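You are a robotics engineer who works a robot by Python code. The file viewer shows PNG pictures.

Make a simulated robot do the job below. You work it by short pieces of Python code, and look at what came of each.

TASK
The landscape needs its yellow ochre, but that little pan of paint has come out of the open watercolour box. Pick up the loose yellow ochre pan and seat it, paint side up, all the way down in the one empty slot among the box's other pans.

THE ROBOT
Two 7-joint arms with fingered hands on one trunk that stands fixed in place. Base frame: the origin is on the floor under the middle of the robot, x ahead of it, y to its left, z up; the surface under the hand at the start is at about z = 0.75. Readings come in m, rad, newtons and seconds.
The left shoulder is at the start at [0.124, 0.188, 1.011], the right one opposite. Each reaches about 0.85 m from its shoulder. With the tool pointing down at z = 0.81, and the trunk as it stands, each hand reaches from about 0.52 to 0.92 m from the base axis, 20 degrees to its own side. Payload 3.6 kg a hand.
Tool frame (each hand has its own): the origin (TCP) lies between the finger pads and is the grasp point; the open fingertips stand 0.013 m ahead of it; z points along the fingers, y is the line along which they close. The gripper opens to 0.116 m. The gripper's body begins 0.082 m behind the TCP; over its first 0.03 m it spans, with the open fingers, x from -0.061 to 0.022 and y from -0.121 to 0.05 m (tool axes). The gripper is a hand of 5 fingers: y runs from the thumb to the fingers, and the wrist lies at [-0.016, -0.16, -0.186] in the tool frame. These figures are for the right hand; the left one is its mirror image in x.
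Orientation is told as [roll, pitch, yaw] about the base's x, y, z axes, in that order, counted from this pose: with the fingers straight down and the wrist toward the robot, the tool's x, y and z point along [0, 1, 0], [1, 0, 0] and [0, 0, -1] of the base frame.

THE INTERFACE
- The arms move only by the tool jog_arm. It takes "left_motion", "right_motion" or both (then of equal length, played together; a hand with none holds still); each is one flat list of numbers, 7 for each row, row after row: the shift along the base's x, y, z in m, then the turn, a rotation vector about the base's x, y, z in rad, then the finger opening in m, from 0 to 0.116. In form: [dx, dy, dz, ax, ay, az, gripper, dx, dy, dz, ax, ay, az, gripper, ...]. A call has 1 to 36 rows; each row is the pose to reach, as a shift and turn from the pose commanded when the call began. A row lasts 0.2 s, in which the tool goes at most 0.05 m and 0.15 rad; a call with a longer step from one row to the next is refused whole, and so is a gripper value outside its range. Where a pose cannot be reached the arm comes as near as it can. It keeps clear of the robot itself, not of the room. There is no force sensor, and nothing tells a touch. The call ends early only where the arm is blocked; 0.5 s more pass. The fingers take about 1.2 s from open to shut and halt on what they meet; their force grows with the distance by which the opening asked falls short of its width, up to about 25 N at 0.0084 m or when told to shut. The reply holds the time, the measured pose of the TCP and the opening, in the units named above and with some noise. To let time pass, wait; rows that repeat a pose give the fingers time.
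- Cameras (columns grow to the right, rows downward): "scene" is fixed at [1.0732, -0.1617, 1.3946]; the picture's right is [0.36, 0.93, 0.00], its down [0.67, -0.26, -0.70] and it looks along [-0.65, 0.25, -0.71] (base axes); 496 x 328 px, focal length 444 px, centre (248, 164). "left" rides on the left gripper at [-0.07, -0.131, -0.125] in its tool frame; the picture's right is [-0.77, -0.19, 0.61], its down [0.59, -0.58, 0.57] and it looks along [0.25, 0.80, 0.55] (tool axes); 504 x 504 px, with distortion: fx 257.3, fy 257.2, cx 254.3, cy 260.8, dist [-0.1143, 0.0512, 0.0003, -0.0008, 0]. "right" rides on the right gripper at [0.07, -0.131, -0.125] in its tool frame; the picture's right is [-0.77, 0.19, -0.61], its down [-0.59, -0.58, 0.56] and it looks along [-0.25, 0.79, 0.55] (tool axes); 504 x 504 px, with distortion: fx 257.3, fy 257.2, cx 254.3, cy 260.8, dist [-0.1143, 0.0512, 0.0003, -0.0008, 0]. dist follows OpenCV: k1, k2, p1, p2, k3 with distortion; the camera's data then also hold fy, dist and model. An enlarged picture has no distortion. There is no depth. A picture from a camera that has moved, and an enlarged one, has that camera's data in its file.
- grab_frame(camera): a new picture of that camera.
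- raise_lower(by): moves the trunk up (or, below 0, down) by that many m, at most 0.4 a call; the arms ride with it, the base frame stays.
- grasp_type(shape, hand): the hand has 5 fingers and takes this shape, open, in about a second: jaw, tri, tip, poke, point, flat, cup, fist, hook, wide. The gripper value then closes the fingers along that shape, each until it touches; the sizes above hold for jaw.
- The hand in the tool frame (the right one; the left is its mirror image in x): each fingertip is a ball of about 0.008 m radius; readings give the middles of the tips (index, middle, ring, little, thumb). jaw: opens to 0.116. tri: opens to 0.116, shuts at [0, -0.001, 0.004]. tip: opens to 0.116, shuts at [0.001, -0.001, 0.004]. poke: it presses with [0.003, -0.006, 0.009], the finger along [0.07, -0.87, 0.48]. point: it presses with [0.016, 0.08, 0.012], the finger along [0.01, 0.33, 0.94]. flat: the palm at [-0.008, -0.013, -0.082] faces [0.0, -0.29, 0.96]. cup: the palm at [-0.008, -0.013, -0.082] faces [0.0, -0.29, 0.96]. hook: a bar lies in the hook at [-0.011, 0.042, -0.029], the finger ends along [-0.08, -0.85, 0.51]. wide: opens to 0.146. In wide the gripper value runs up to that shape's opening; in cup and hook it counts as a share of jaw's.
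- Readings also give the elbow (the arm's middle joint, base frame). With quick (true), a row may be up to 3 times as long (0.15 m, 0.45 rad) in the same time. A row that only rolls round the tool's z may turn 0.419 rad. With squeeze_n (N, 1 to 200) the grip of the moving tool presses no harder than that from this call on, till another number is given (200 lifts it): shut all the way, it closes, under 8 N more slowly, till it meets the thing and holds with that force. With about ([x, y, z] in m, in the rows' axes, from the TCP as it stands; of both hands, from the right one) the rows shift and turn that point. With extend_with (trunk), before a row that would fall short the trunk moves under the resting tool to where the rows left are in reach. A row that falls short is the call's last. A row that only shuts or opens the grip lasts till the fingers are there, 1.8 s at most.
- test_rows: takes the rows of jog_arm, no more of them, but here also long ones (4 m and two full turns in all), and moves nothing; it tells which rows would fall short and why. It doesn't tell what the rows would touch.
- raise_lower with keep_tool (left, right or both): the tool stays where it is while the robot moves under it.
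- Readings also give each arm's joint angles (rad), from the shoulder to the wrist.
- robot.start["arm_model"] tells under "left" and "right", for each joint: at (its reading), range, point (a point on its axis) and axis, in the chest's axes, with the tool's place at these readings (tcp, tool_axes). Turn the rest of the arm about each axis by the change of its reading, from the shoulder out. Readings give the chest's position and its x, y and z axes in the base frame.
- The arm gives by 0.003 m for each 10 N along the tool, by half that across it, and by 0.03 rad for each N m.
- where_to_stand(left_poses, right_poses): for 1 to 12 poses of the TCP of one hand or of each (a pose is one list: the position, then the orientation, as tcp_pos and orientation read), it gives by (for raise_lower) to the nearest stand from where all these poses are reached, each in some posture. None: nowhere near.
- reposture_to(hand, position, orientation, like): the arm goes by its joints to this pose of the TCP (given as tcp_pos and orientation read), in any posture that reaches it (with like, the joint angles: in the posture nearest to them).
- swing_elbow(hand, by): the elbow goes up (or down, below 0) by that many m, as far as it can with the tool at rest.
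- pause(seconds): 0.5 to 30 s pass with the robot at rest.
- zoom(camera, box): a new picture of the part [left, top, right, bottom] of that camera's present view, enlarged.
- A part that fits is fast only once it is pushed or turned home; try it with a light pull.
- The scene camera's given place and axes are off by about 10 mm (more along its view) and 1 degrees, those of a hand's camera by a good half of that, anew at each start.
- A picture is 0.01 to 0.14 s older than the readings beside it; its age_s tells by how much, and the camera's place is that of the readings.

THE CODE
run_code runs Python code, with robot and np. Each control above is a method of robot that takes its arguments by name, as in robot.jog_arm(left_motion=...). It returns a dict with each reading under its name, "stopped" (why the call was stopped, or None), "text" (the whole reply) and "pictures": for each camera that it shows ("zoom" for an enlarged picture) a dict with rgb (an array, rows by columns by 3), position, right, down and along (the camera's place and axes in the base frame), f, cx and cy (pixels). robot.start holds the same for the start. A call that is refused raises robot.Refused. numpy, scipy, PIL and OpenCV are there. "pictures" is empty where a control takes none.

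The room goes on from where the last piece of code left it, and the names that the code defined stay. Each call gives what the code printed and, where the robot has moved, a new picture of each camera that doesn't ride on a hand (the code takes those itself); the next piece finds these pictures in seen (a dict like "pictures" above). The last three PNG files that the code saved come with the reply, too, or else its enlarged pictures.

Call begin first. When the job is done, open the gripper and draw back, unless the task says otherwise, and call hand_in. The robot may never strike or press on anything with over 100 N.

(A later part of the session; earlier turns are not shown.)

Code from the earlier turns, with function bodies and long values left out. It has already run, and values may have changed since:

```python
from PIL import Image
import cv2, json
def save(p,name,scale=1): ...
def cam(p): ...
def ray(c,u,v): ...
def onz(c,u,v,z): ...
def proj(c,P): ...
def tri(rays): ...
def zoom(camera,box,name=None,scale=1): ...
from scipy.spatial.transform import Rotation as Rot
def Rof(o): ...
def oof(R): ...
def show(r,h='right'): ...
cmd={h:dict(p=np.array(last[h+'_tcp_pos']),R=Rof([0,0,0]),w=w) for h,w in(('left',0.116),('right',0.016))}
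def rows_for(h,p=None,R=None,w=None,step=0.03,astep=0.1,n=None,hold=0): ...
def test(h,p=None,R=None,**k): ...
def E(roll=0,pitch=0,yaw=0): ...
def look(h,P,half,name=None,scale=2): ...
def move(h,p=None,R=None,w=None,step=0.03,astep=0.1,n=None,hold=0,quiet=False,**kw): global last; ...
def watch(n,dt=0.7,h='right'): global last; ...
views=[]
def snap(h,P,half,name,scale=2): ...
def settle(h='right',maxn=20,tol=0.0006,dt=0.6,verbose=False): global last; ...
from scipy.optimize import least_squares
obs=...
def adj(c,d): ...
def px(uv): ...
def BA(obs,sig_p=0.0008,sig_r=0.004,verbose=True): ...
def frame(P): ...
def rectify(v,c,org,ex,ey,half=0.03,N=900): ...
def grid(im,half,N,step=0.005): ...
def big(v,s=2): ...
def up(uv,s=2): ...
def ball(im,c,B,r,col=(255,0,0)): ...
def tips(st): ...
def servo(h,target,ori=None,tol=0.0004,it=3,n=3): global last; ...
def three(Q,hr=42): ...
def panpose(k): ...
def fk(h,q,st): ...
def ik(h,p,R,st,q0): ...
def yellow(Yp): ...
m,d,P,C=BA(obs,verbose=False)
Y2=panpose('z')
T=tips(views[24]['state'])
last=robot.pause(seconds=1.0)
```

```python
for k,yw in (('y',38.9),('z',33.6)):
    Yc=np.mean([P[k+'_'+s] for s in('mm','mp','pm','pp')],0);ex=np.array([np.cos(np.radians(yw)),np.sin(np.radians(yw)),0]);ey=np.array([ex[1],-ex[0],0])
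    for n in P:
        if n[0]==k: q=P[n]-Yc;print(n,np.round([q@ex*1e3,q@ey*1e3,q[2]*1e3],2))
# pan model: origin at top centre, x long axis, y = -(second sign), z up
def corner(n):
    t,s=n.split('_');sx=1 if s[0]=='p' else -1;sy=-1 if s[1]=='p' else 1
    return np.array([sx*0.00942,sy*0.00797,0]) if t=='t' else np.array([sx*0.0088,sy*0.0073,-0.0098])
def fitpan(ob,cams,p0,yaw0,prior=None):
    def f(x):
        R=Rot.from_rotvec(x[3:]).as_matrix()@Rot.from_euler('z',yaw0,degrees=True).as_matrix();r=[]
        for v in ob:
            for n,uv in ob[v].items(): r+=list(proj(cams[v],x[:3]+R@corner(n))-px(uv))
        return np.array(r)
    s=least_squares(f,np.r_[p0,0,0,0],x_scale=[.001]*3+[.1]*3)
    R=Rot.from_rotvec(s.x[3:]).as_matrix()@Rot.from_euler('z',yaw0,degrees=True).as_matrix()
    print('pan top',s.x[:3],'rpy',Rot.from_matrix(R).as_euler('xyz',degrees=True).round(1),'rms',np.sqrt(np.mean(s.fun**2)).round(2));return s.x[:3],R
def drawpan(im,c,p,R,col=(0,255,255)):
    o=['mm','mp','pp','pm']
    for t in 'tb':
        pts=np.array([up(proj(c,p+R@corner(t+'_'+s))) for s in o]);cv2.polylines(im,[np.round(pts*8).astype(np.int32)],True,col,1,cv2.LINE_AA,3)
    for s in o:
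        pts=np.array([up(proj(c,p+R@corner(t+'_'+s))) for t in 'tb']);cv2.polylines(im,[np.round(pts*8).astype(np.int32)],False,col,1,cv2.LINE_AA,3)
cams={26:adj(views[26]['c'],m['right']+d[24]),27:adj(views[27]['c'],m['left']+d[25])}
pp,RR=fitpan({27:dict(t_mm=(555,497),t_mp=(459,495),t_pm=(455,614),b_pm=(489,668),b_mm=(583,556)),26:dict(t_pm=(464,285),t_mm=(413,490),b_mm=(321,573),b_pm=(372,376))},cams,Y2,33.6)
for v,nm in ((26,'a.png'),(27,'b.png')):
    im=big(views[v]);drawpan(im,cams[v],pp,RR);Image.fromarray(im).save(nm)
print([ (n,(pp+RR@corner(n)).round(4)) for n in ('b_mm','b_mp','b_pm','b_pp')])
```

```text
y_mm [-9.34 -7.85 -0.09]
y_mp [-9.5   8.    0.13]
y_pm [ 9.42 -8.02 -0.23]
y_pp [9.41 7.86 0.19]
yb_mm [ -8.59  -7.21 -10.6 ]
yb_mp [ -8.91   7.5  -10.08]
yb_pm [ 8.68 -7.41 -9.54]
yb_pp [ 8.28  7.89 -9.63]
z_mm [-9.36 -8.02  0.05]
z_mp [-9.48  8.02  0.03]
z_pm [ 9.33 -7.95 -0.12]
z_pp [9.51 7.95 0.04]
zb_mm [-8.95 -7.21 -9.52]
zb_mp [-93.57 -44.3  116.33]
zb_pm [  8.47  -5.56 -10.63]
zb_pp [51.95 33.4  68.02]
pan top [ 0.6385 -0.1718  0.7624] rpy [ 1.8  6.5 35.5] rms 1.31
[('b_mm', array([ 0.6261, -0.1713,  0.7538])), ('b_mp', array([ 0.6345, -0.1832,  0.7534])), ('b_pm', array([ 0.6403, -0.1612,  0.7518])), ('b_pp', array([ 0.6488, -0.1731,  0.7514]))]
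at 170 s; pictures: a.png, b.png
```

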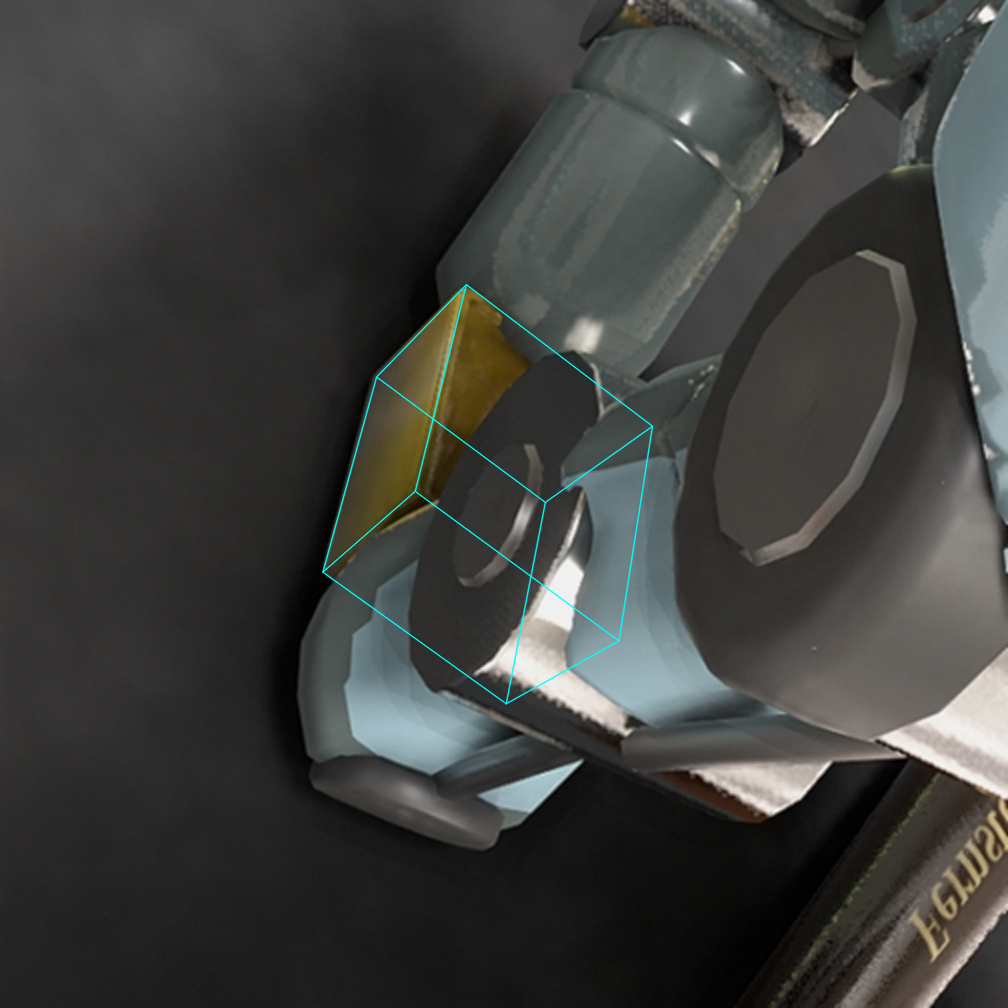

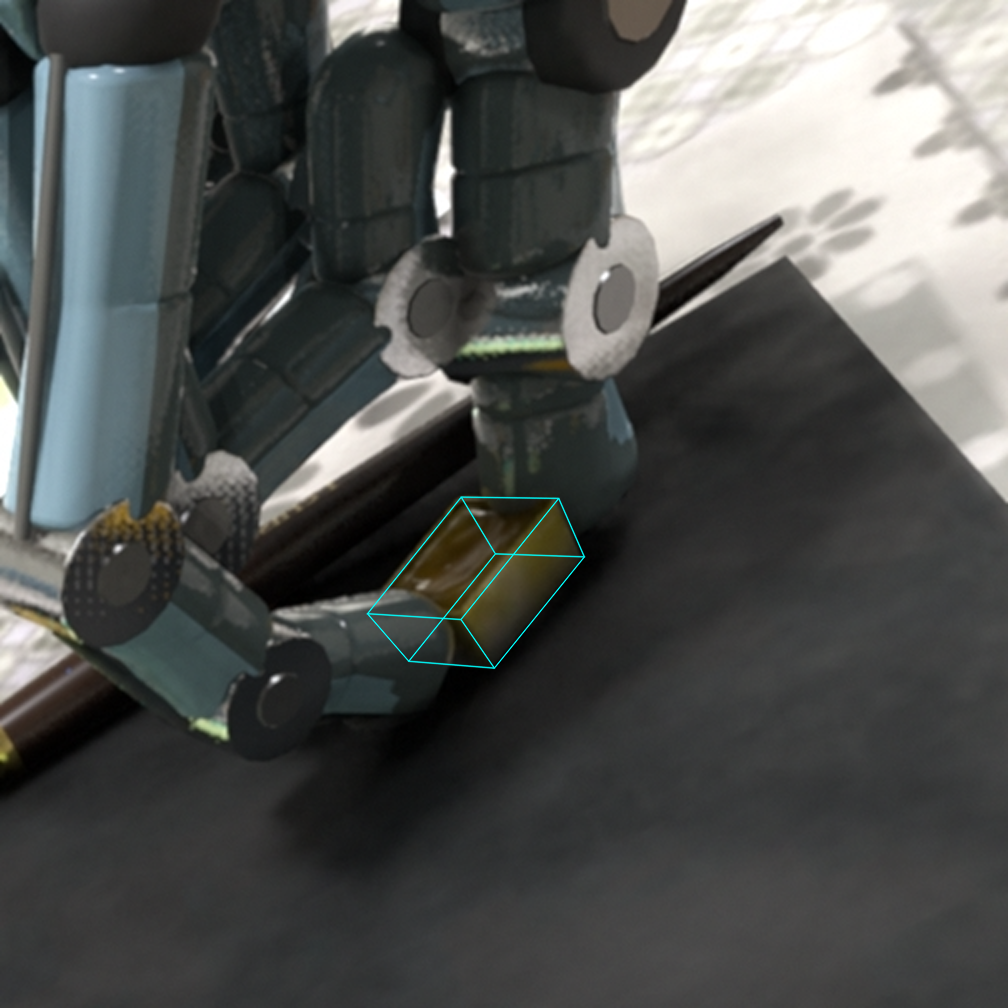

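```python
zpick=cmd['right']['p'][2]
move('right',cmd['right']['p']+[0,0,0.03],n=10);settle('right')
print(last['right_gripper_width'],last['right_fingertips'])
Q=np.array(last['right_tcp_pos'])-[0,0,0.005]
snap('right',Q,42,'a.png');snap('left',Q,42,'b.png');
test('right',[0.65,-0.10,0.797],E(0,0,90))
def ikpath(h,p,R,n=10):
    q=np.array(last[h+'_joint angles']);p0,R0_,_=fk(h,q,last);a=Rot.from_matrix(R@R0_.T).as_rotvec()
    for i in range(1,n+1):
        pt=p0+(np.array(p)-p0)*i/n;Rt=Rot.from_rotvec(a*i/n).as_matrix()@R0_;qq=q.copy()
        def f(x):
            pp,RR,_=fk(h,x,last);return np.r_[(pp-pt)*300,Rot.from_matrix(RR@Rt.T).as_rotvec()*60,(x-qq)*0.3]
        q=least_squares(f,q).x;print(q.round(2))
ikpath('right',[0.65,-0.10,0.797],E(0,0,90),6)
```

```text
right t 173.0 pos [ 0.641  -0.1717  0.7986] err mm [0.4 0.3 1.7] ori [ 0.6  0.6 34.8] w 0.0123 q [2.164, 1.822, -2.007, 2.384, 0.965, -0.443, 0.798] chest [0.2157, 0.0, 1.0058]
settle right n 4 pos [0.6409, -0.1717, 0.7984] ori [ 0.57  0.57 34.78] ptp [0.     0.     0.0001] cmd [ 0.6406 -0.172   0.7969] chest [0.2157, -0.0001, 1.0058]
0.0123 [[0.0, 0.0145, 0.0049], [-0.0094, -0.0212, -0.0521], [-0.026, -0.0272, -0.0603], [-0.0373, -0.0275, -0.0679], [0.0014, -0.0171, 0.004]]
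view 28 right pos [ 0.4948 -0.1892  0.9261] f 1513.7
view 29 left pos [0.6476 0.1879 0.9743] f 1389.2
every row is in reach
right fingertips at the last pose, as now bent (base frame): [[0.65, -0.087, 0.792], [0.658, -0.122, 0.849], [0.675, -0.128, 0.858], [0.686, -0.129, 0.865], [0.649, -0.118, 0.793]]
[ 2.2   1.78 -2.04  2.31  1.32 -0.34  0.36]
[ 2.12  1.74 -1.95  2.22  1.8  -0.33 -0.2 ]
[ 2.    1.68 -1.8   2.13  2.15 -0.42 -0.64]
[ 1.92  1.61 -1.7   2.04  2.35 -0.54 -0.92]
[ 1.87  1.53 -1.63  1.94  2.46 -0.67 -1.11]
[ 1.85  1.44 -1.58  1.83  2.52 -0.81 -1.25]
at 175 s; pictures: scene, a.png, b.png
```

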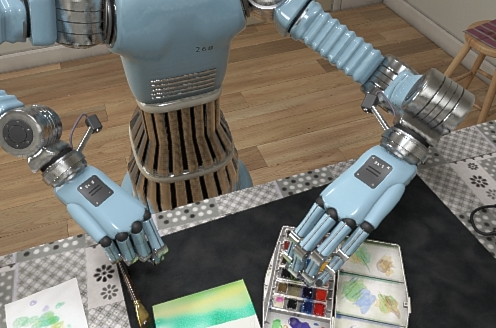

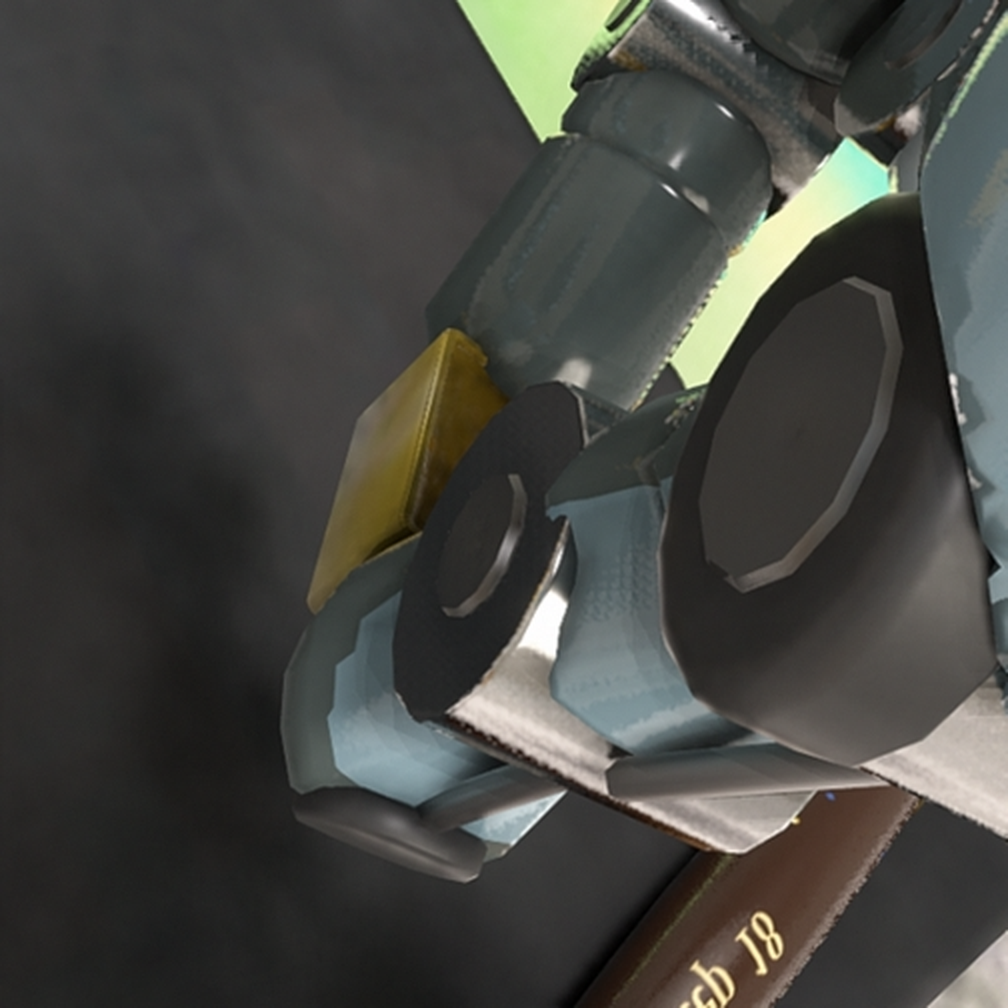

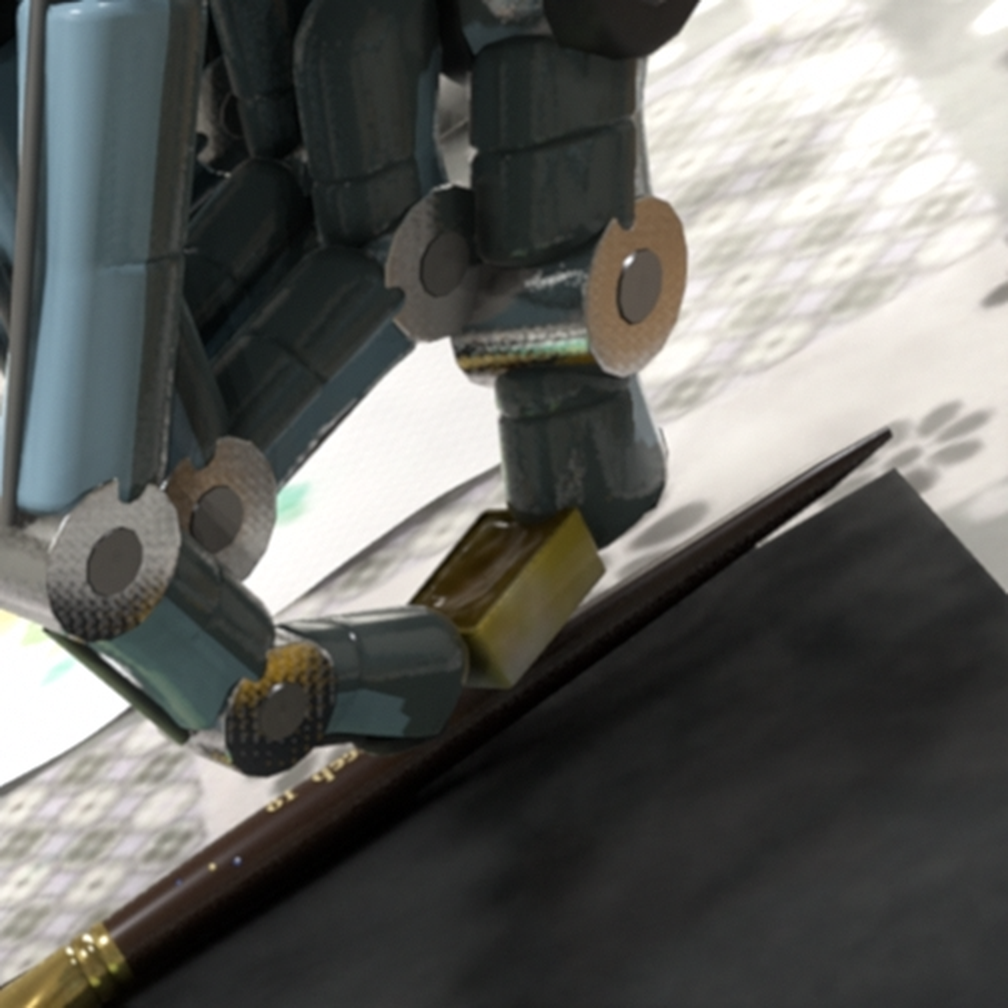

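```python
move('right',[0.645,-0.14,0.825],n=8)
print(last['right_elbow'])
last=robot.swing_elbow(hand='right',by=-0.10);print(last['text'].split('time_s')[0],last['right_elbow'],last['right_joint angles'],last['right_tcp_pos'],last['right_orientation'])
move('right',[0.65,-0.10,0.80],E(0,0,90),n=20)
settle('right')
print(last['right_gripper_width'],last['right_elbow'])
Q=np.array(last['right_tcp_pos'])-[0,0,0.005]
snap('right',Q,42,'a.png');
```

```text
right t 177.5 pos [ 0.6449 -0.1411  0.8235] err mm [-0.1 -1.1 -1.5] ori [ 0.3  0.6 34.7] w 0.0123 q [2.232, 1.751, -1.948, 2.41, 1.004, -0.545, 0.88] chest [0.2178, 0.0003, 1.0068]
[0.2135, -0.4693, 1.1225]
 [0.2171, -0.4777, 1.0896] [1.464, 1.737, -1.068, 2.414, 1.1, -0.688, 0.785] [0.6446, -0.1421, 0.825] [-0.002, 0.01, 0.593]
right t 183.5 pos [ 0.6512 -0.0984  0.7996] err mm [ 1.2  1.6 -0.4] ori [ 0.6 -0.3 90.9] w 0.0122 q [1.346, 1.344, -0.859, 1.815, 2.19, -1.051, -0.986] chest [0.2203, -0.0, 1.0037]
settle right n 4 pos [0.6498, -0.1012, 0.7986] ori [ 0.52 -0.34 90.76] ptp [0.0002 0.0001 0.0002] cmd [ 0.65 -0.1   0.8 ] chest [0.22, -0.0005, 1.0032]
0.0122 [0.3081, -0.4414, 1.0139]
view 30 right pos [ 0.5838 -0.2334  0.9248] f 1513.7
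at 186 s; pictures: scene, a.png
```

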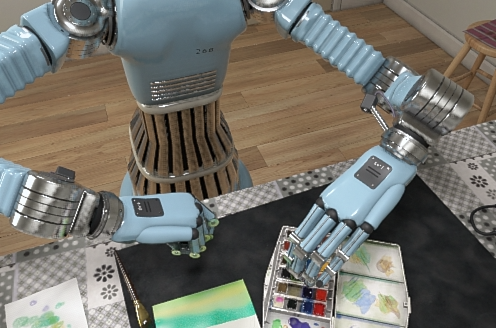

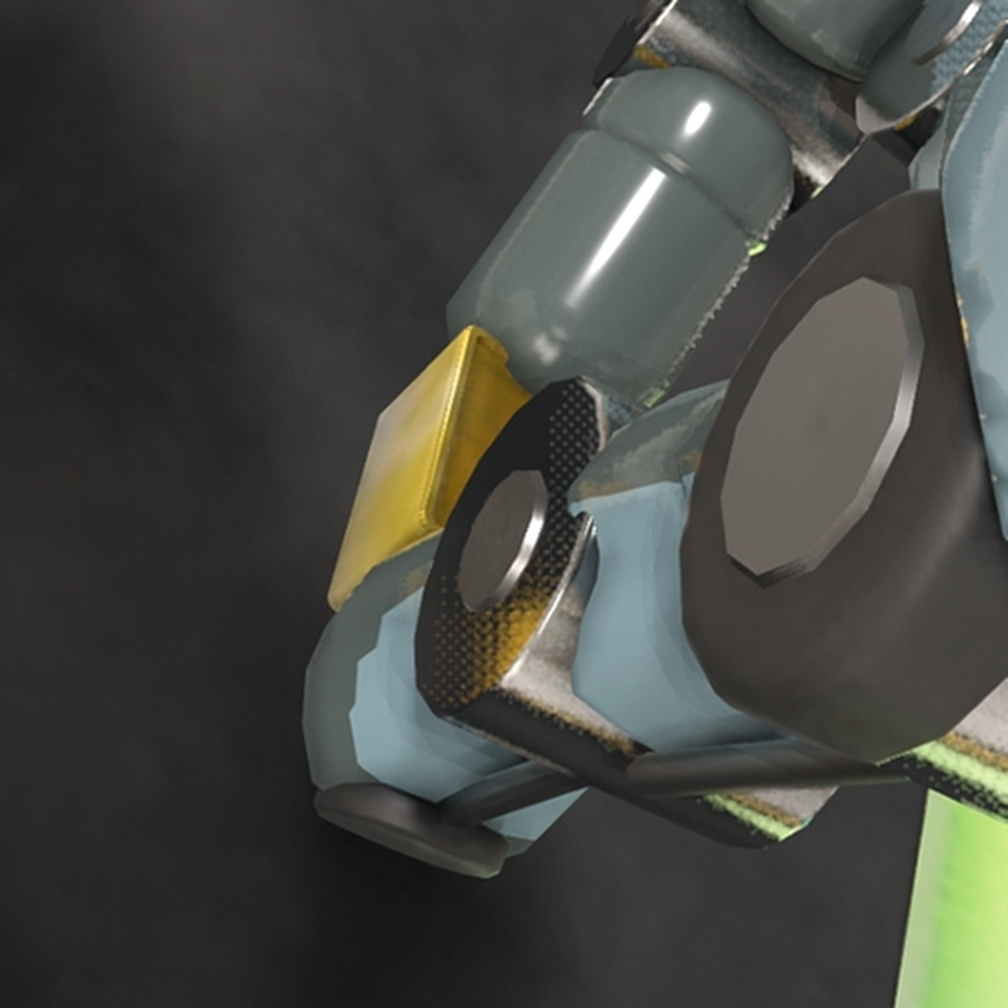

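```python
move('right',cmd['right']['p']+[0,0,0.775-last['right_tcp_pos'][2]],n=10);settle('right')
move('right',cmd['right']['p']+[0,0,0.767-last['right_tcp_pos'][2]],n=6);settle('right')
Q=np.array(last['right_tcp_pos'])-[0,0,0.005]
snap('right',Q,42,'a.png');
for w in (0.016,0.022,0.03): move('right',w=w)
snap('right',Q,42,'b.png');
move('right',cmd['right']['p']+[0,0,0.05],n=10);
snap('left',Q,42,'c.png');
```

```text
right t 188.7 pos [ 0.6498 -0.1032  0.7753] err mm [-0.2 -3.2 -1.1] ori [ 0.6 -0.2 90.6] w 0.0122 q [1.295, 1.328, -0.864, 1.808, 2.164, -1.025, -1.018] chest [0.2198, -0.0005, 1.0032]
settle right n 4 pos [0.6497, -0.1033, 0.7751] ori [ 0.57 -0.23 90.64] ptp [0.     0.     0.0001] cmd [ 0.65   -0.1     0.7764] chest [0.2199, -0.0005, 1.0032]
right t 192.6 pos [ 0.6506 -0.1008  0.7682] err mm [ 0.6 -0.8 -0.1] ori [ 0.6  0.1 90.6] w 0.0122 q [1.286, 1.321, -0.871, 1.81, 2.149, -1.016, -1.019] chest [0.2199, -0.0004, 1.0032]
settle right n 4 pos [0.6507, -0.1007, 0.7685] ori [ 0.52  0.06 90.58] ptp [0.0001 0.     0.    ] cmd [ 0.65   -0.1     0.7683] chest [0.2199, -0.0005, 1.0032]
view 31 right pos [ 0.5828 -0.2331  0.8948] f 1513.7
right t 195.7 pos [ 0.6508 -0.1007  0.7685] err mm [ 0.8 -0.7  0.2] ori [ 0.5  0.1 90.6] w 0.0155 q [1.286, 1.321, -0.871, 1.81, 2.149, -1.014, -1.019] chest [0.2199, -0.0005, 1.0032]
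right t 196.9 pos [ 0.6507 -0.1007  0.7685] err mm [ 0.7 -0.7  0.2] ori [ 0.5  0.1 90.6] w 0.013 q [1.288, 1.321, -0.871, 1.81, 2.149, -1.014, -1.019] chest [0.2199, -0.0005, 1.0032]
right t 197.8 pos [ 0.6507 -0.1007  0.7685] err mm [ 0.7 -0.7  0.2] ori [ 0.5  0.1 90.6] w 0.0269 q [1.288, 1.321, -0.871, 1.81, 2.149, -1.014, -1.019] chest [0.2199, -0.0005, 1.0032]
view 32 right pos [ 0.5828 -0.2331  0.8949] f 1512.2
right t 200.1 pos [ 0.6499 -0.1022  0.8185] err mm [-0.1 -2.2  0.2] ori [ 0.6 -0.1 90.6] w 0.0269 q [1.358, 1.36, -0.822, 1.826, 2.194, -1.082, -0.946] chest [0.2199, -0.0004, 1.0033]
view 33 left pos [0.6451 0.1868 0.9733] f 1397.2
at 200 s; pictures: scene, a.png, b.png, c.png
```

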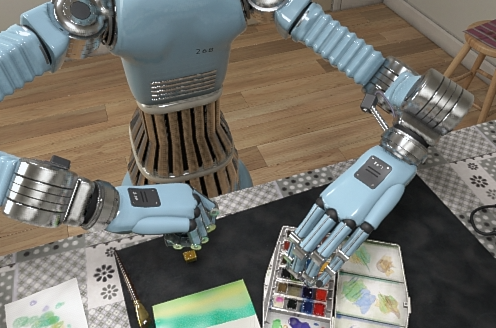

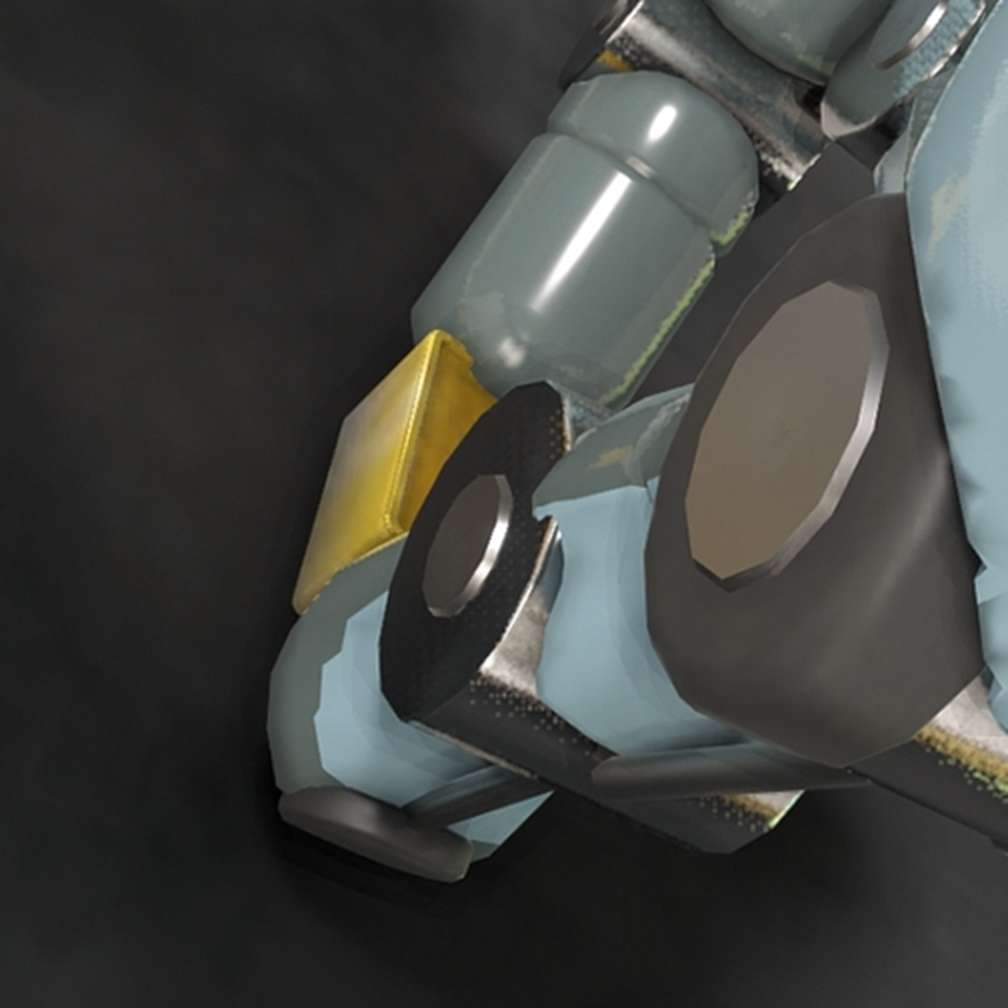

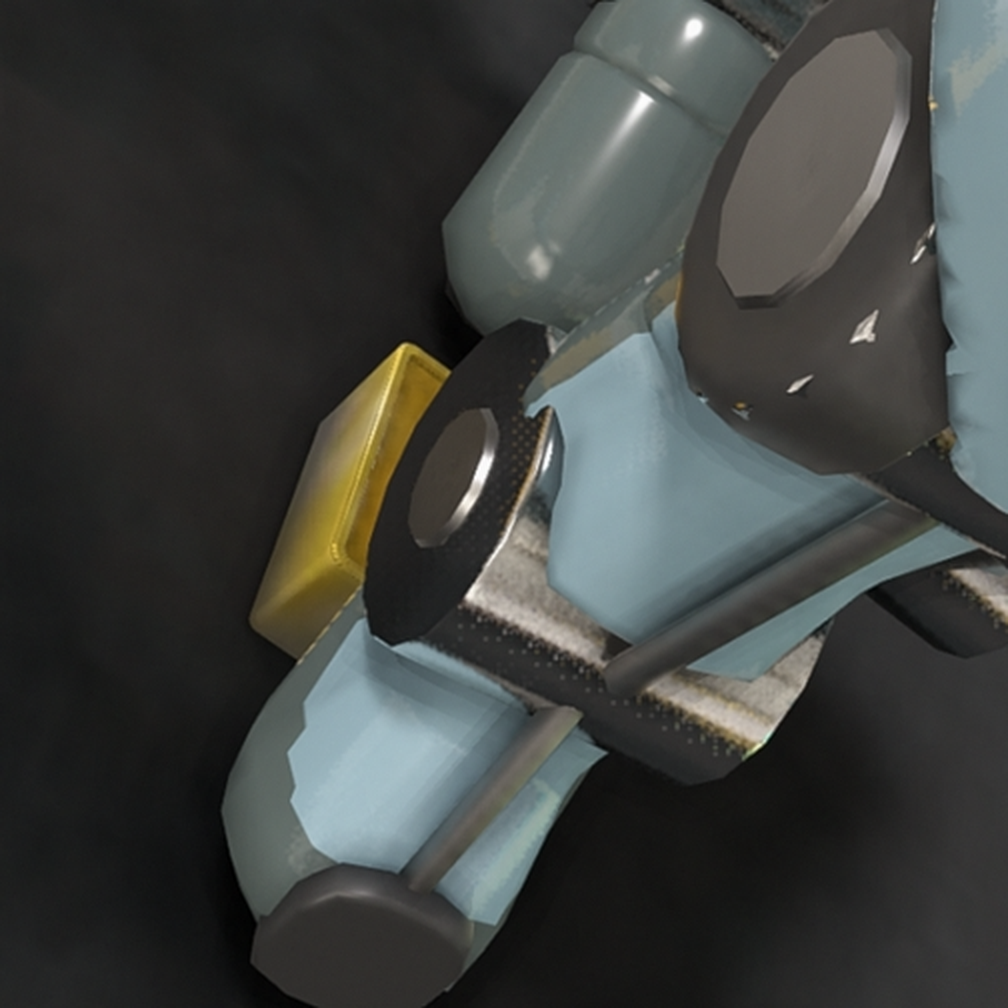

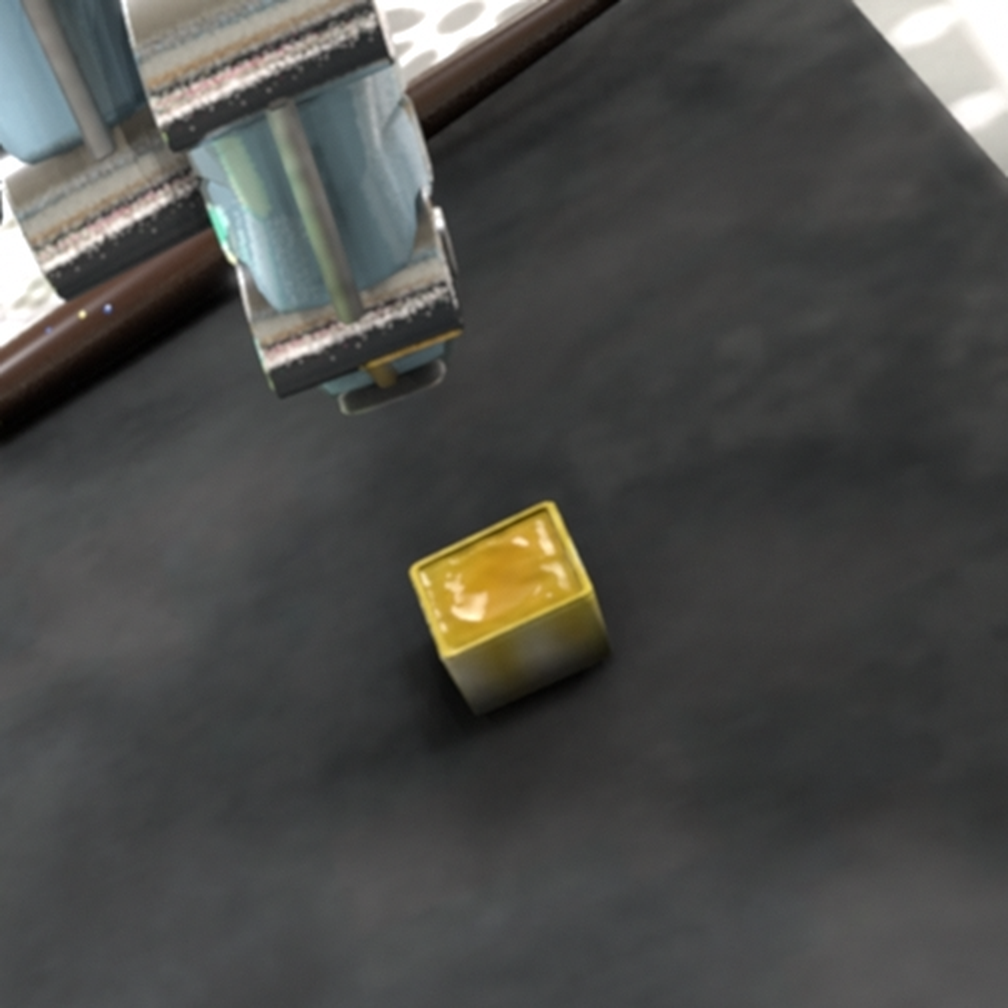

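```python
move('right',[0.652,-0.10,0.83],E(0,0,45),n=12)
move('right',[0.652,-0.10,0.80],E(0,0,1),n=14)
settle('right')
Y3=np.array([0.6507,-0.1015,0.760])
three(Y3+[0,0,0.008],50);print(last['right_joint angles'],last['right_elbow'])
```

```text
right t 203.0 pos [ 0.6514 -0.1012  0.8306] err mm [-0.6 -1.2  0.6] ori [ 0.7  0.7 45.7] w 0.0269 q [1.515, 1.618, -1.065, 2.314, 1.33, -0.668, 0.471] chest [0.2176, -0.0004, 1.0058]
right t 206.3 pos [ 0.65   -0.1018  0.799 ] err mm [-2.  -1.8 -1. ] ori [0.  0.  1.4] w 0.0269 q [1.559, 1.244, -1.148, 2.527, 0.644, -1.583, 1.628] chest [0.2191, 0.0004, 1.0062]
settle right n 4 pos [0.6512, -0.1017, 0.7998] ori [ 0.   -0.11  1.38] ptp [0.0004 0.     0.0003] cmd [ 0.652 -0.1    0.8  ] chest [0.2188, 0.0004, 1.0062]
view 34 right pos [ 0.519  -0.035   0.9263] f 1250.9
view 35 left pos [0.6464 0.1884 0.9721] f 1394.5
view 36 scene pos [ 1.0732 -0.1617  1.3946] f 2688.7
[1.557, 1.244, -1.148, 2.524, 0.642, -1.58, 1.627] [0.343, -0.4115, 1.0322]
at 209 s; pictures: scene, a.png, b.png, c.png
```

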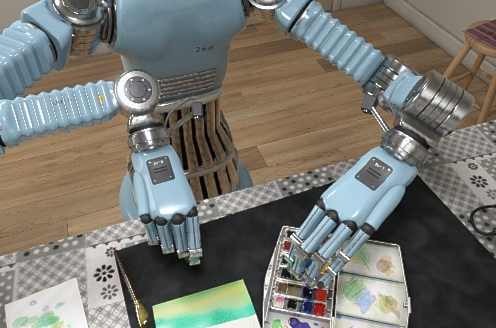

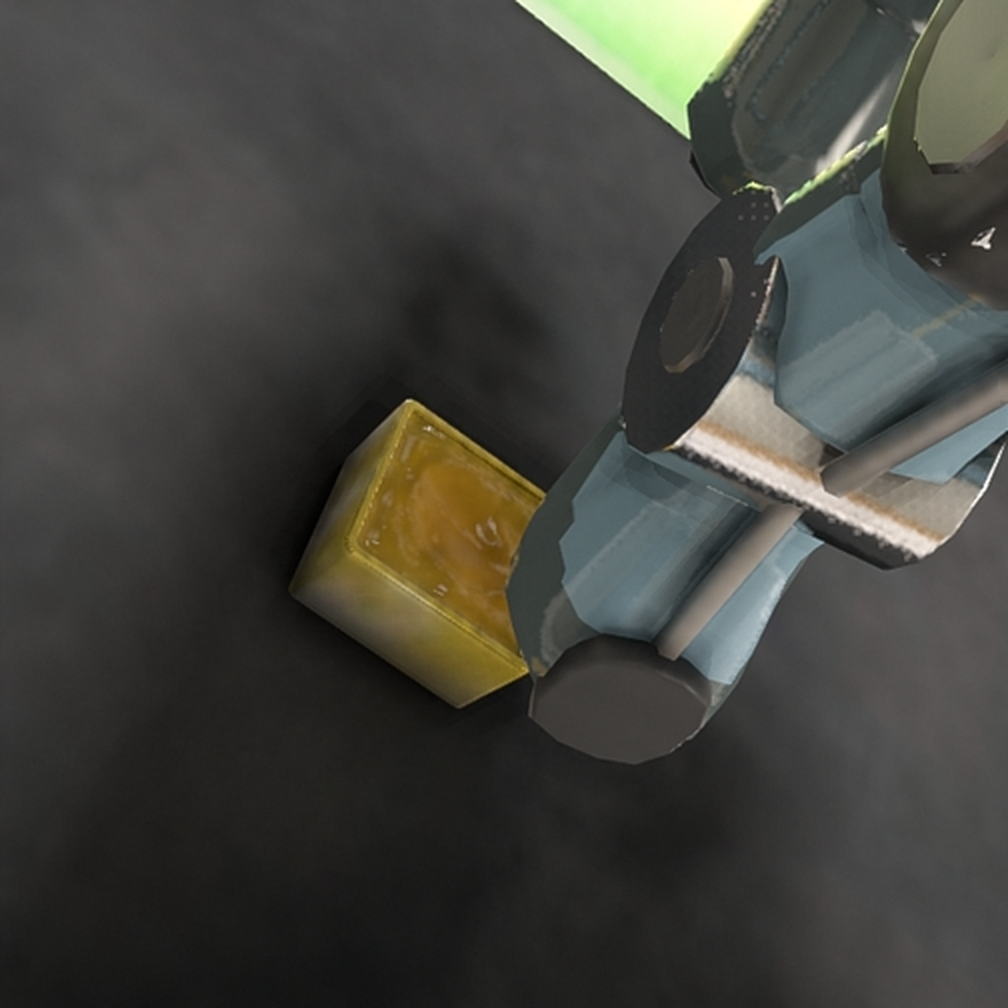

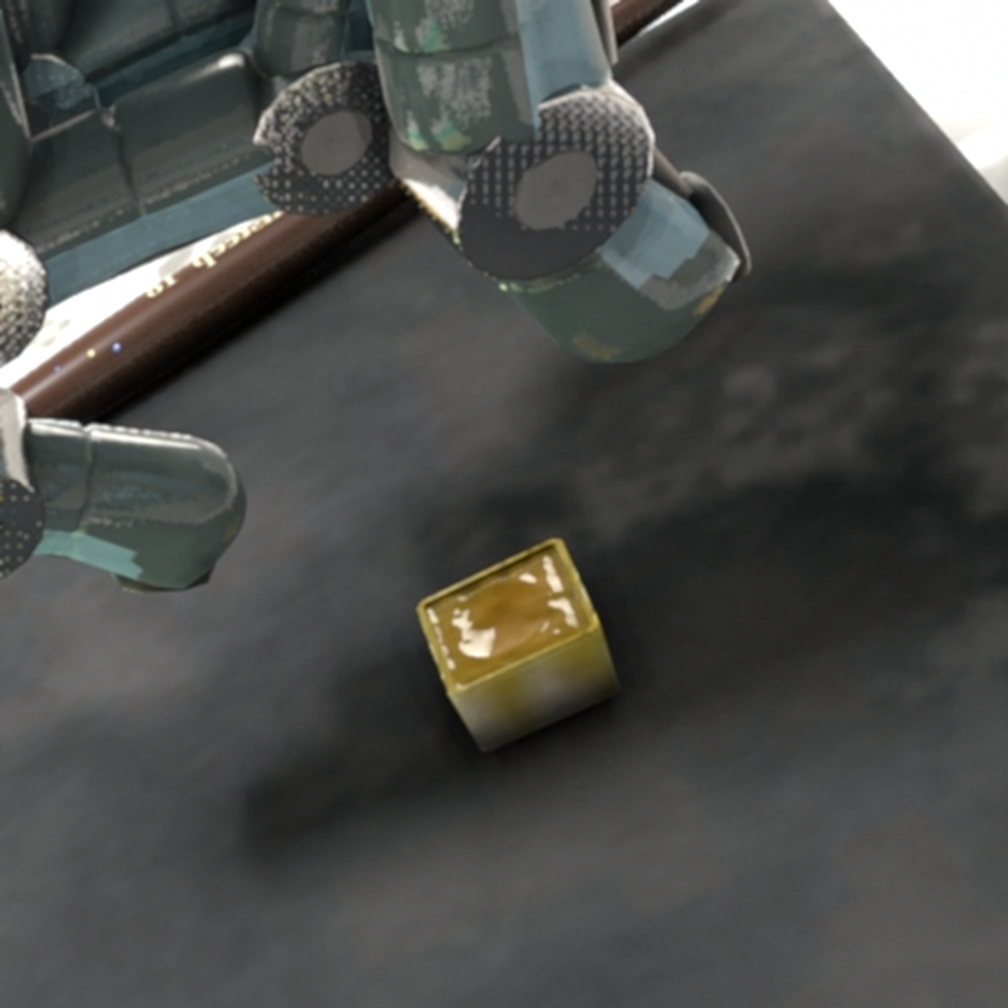

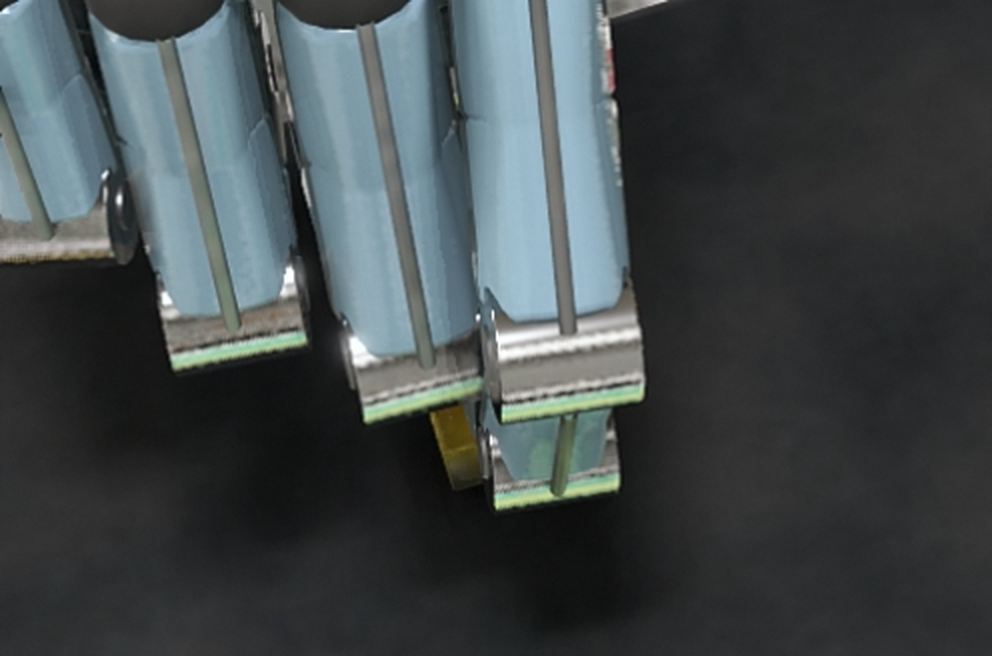

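```python
obs[34]=dict(w_pp=(408,396),w_pm=(343,549),wb_pm=(288,593),wb_mm=(460,711),w_mm=(531,671),wb_pp=(343,465))
obs[35]=dict(w_pp=(455,692),w_pm=(600,624),w_mm=(560,535),w_mp=(414,604),wb_pp=(484,755),wb_pm=(622,691))
obs[33]=dict(w_pp=(445,659),w_pm=(595,592),w_mm=(552,499),w_mp=(407,569),wb_pp=(477,716),wb_pm=(611,654))
obs[32]=dict(w_pm=(405,339),w_mm=(330,552),wb_mm=(247,621),wb_pm=(320,425))
obs[21].pop('zb_mp');obs[18].pop('zb_pp')
m,d,P,C=BA(obs,verbose=False);print(m);print([d[v] for v in (32,33,34,35)])
ob={v:{n.replace('wb_','b_').replace('w_','t_'):uv for n,uv in obs[v].items()} for v in (32,33,34,35)}
Y3,R3=fitpan(ob,C,Y3,91)
O,adir,bdir=frame(P);print('O',O,np.degrees(np.arctan2(bdir[1],bdir[0])))
print(tips(last),last['right_fingertips'])
for v,nm in ((34,'a.png'),(35,'b.png')):
    im=big(views[v]);drawpan(im,C[v],Y3,R3)
    for B in tips(views[34]['state']): ball(im,C[v],B,0.008)
    Image.fromarray(im).save(nm)
```

```text
{'right': array([-0.0019,  0.0032,  0.007 ,  0.0014, -0.0014, -0.0126]), 'left': array([-0.0044, -0.0016, -0.0065,  0.005 ,  0.0091,  0.0004]), 'scene': array([ 0.0099, -0.0019,  0.0016,  0.0048, -0.0149, -0.0066])}
[array([ 0.0001, -0.0001,  0.    ,  0.0008, -0.0003, -0.0006]), array([-0.0003, -0.0001, -0.    , -0.0004, -0.0014, -0.0022]), array([-0.0002,  0.0003,  0.    , -0.0013,  0.0011,  0.002 ]), array([-0.    ,  0.    ,  0.0001,  0.0002, -0.0004, -0.0009])]
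pan top [ 0.6493 -0.1024  0.7595] rpy [ 0.7  0.9 89.7] rms 1.15
O [0.7707 0.0355 0.7622] 57.66506669380921
[array([ 0.6738, -0.1018,  0.7944]), array([ 0.6264, -0.1001,  0.7946])] [[-0.0006, 0.0226, 0.0054], [-0.0103, -0.0178, -0.0442], [-0.0266, -0.0267, -0.0503], [-0.0368, -0.0291, -0.06], [0.0022, -0.0248, 0.0052]]
at 209 s; pictures: a.png, b.png
```

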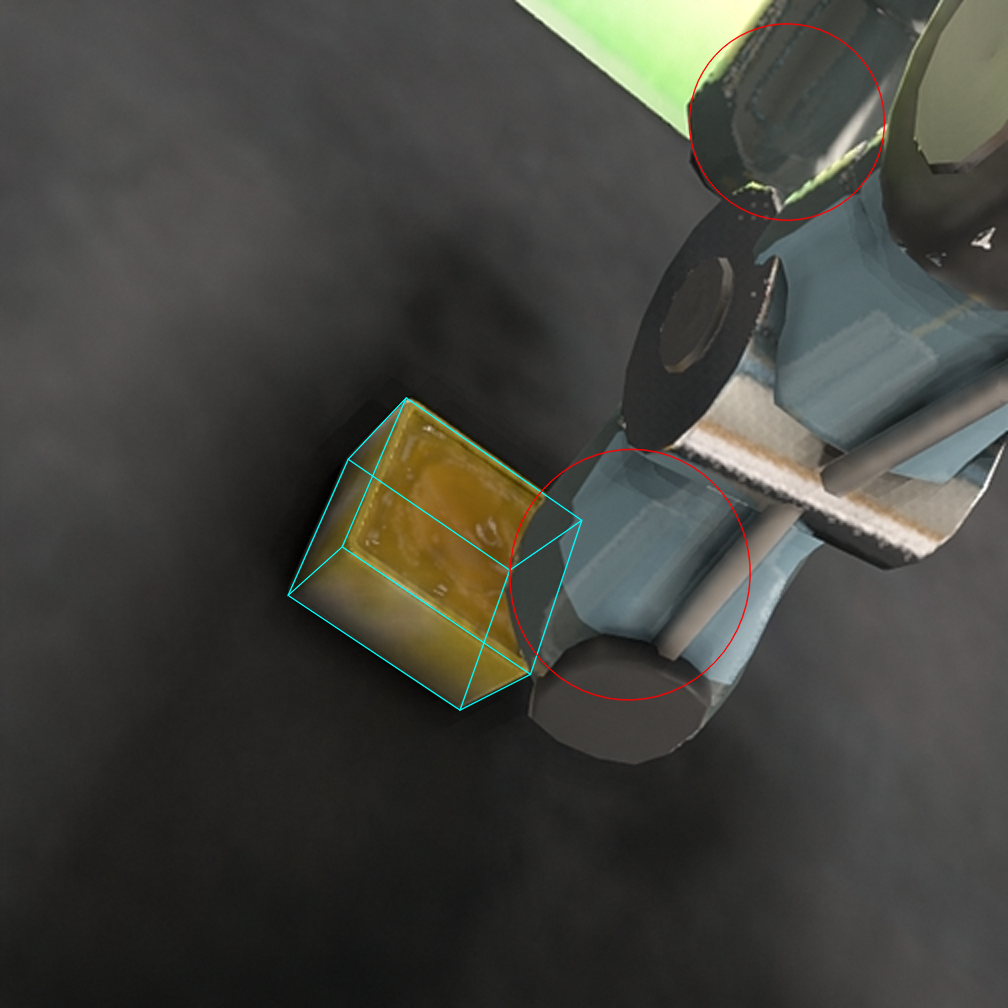

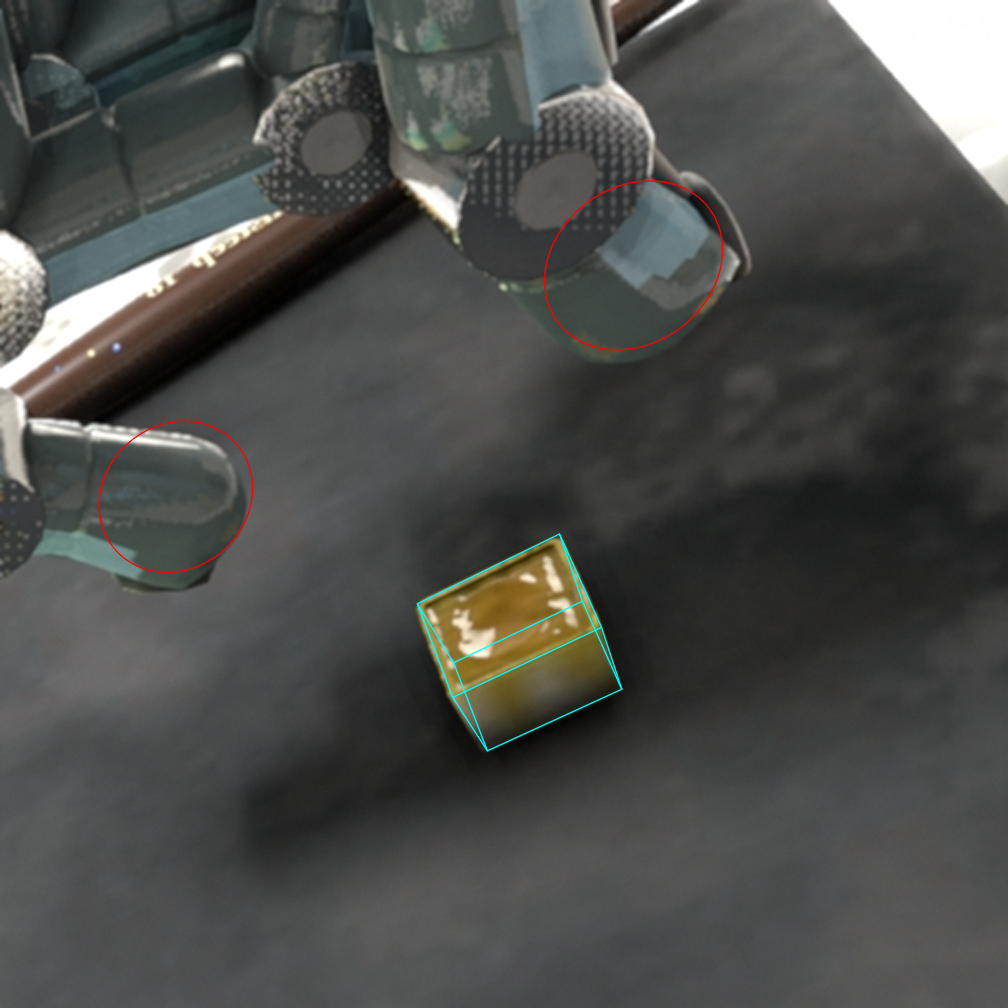

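```python
def goto(h,target,n=8,R=None):
    move(h,cmd[h]['p']+np.array(target)-np.array(last[h+'_tcp_pos']),R,n=n,quiet=True);return settle(h)
goto('right',[0.6504,-0.1030,0.780],10,E(0,0,-0.5))
goto('right',[0.6504,-0.1030,0.7688],8)
print(last['right_joint angles'])
snap('right',Y3,42,'a.png');snap('left',Y3,42,'b.png');
```

```text
settle right n 4 pos [0.6525, -0.1039, 0.7815] ori [ 0.17 -0.06 -0.34] ptp [0.0001 0.0001 0.0001] cmd [ 0.6512 -0.1013  0.7802] chest [0.2188, 0.0004, 1.0062]
settle right n 4 pos [0.6485, -0.1018, 0.7684] ori [ 0.17  0.17 -0.29] ptp [0.     0.     0.0001] cmd [ 0.6491 -0.1004  0.7675] chest [0.2188, 0.0004, 1.0062]
[1.482, 1.199, -1.197, 2.51, 0.524, -1.597, 1.667]
view 37 right pos [ 0.5177 -0.0317  0.8944] f 1510.6
view 38 left pos [0.6464 0.1884 0.9722] f 1393.2
at 218 s; pictures: scene, a.png, b.png
```

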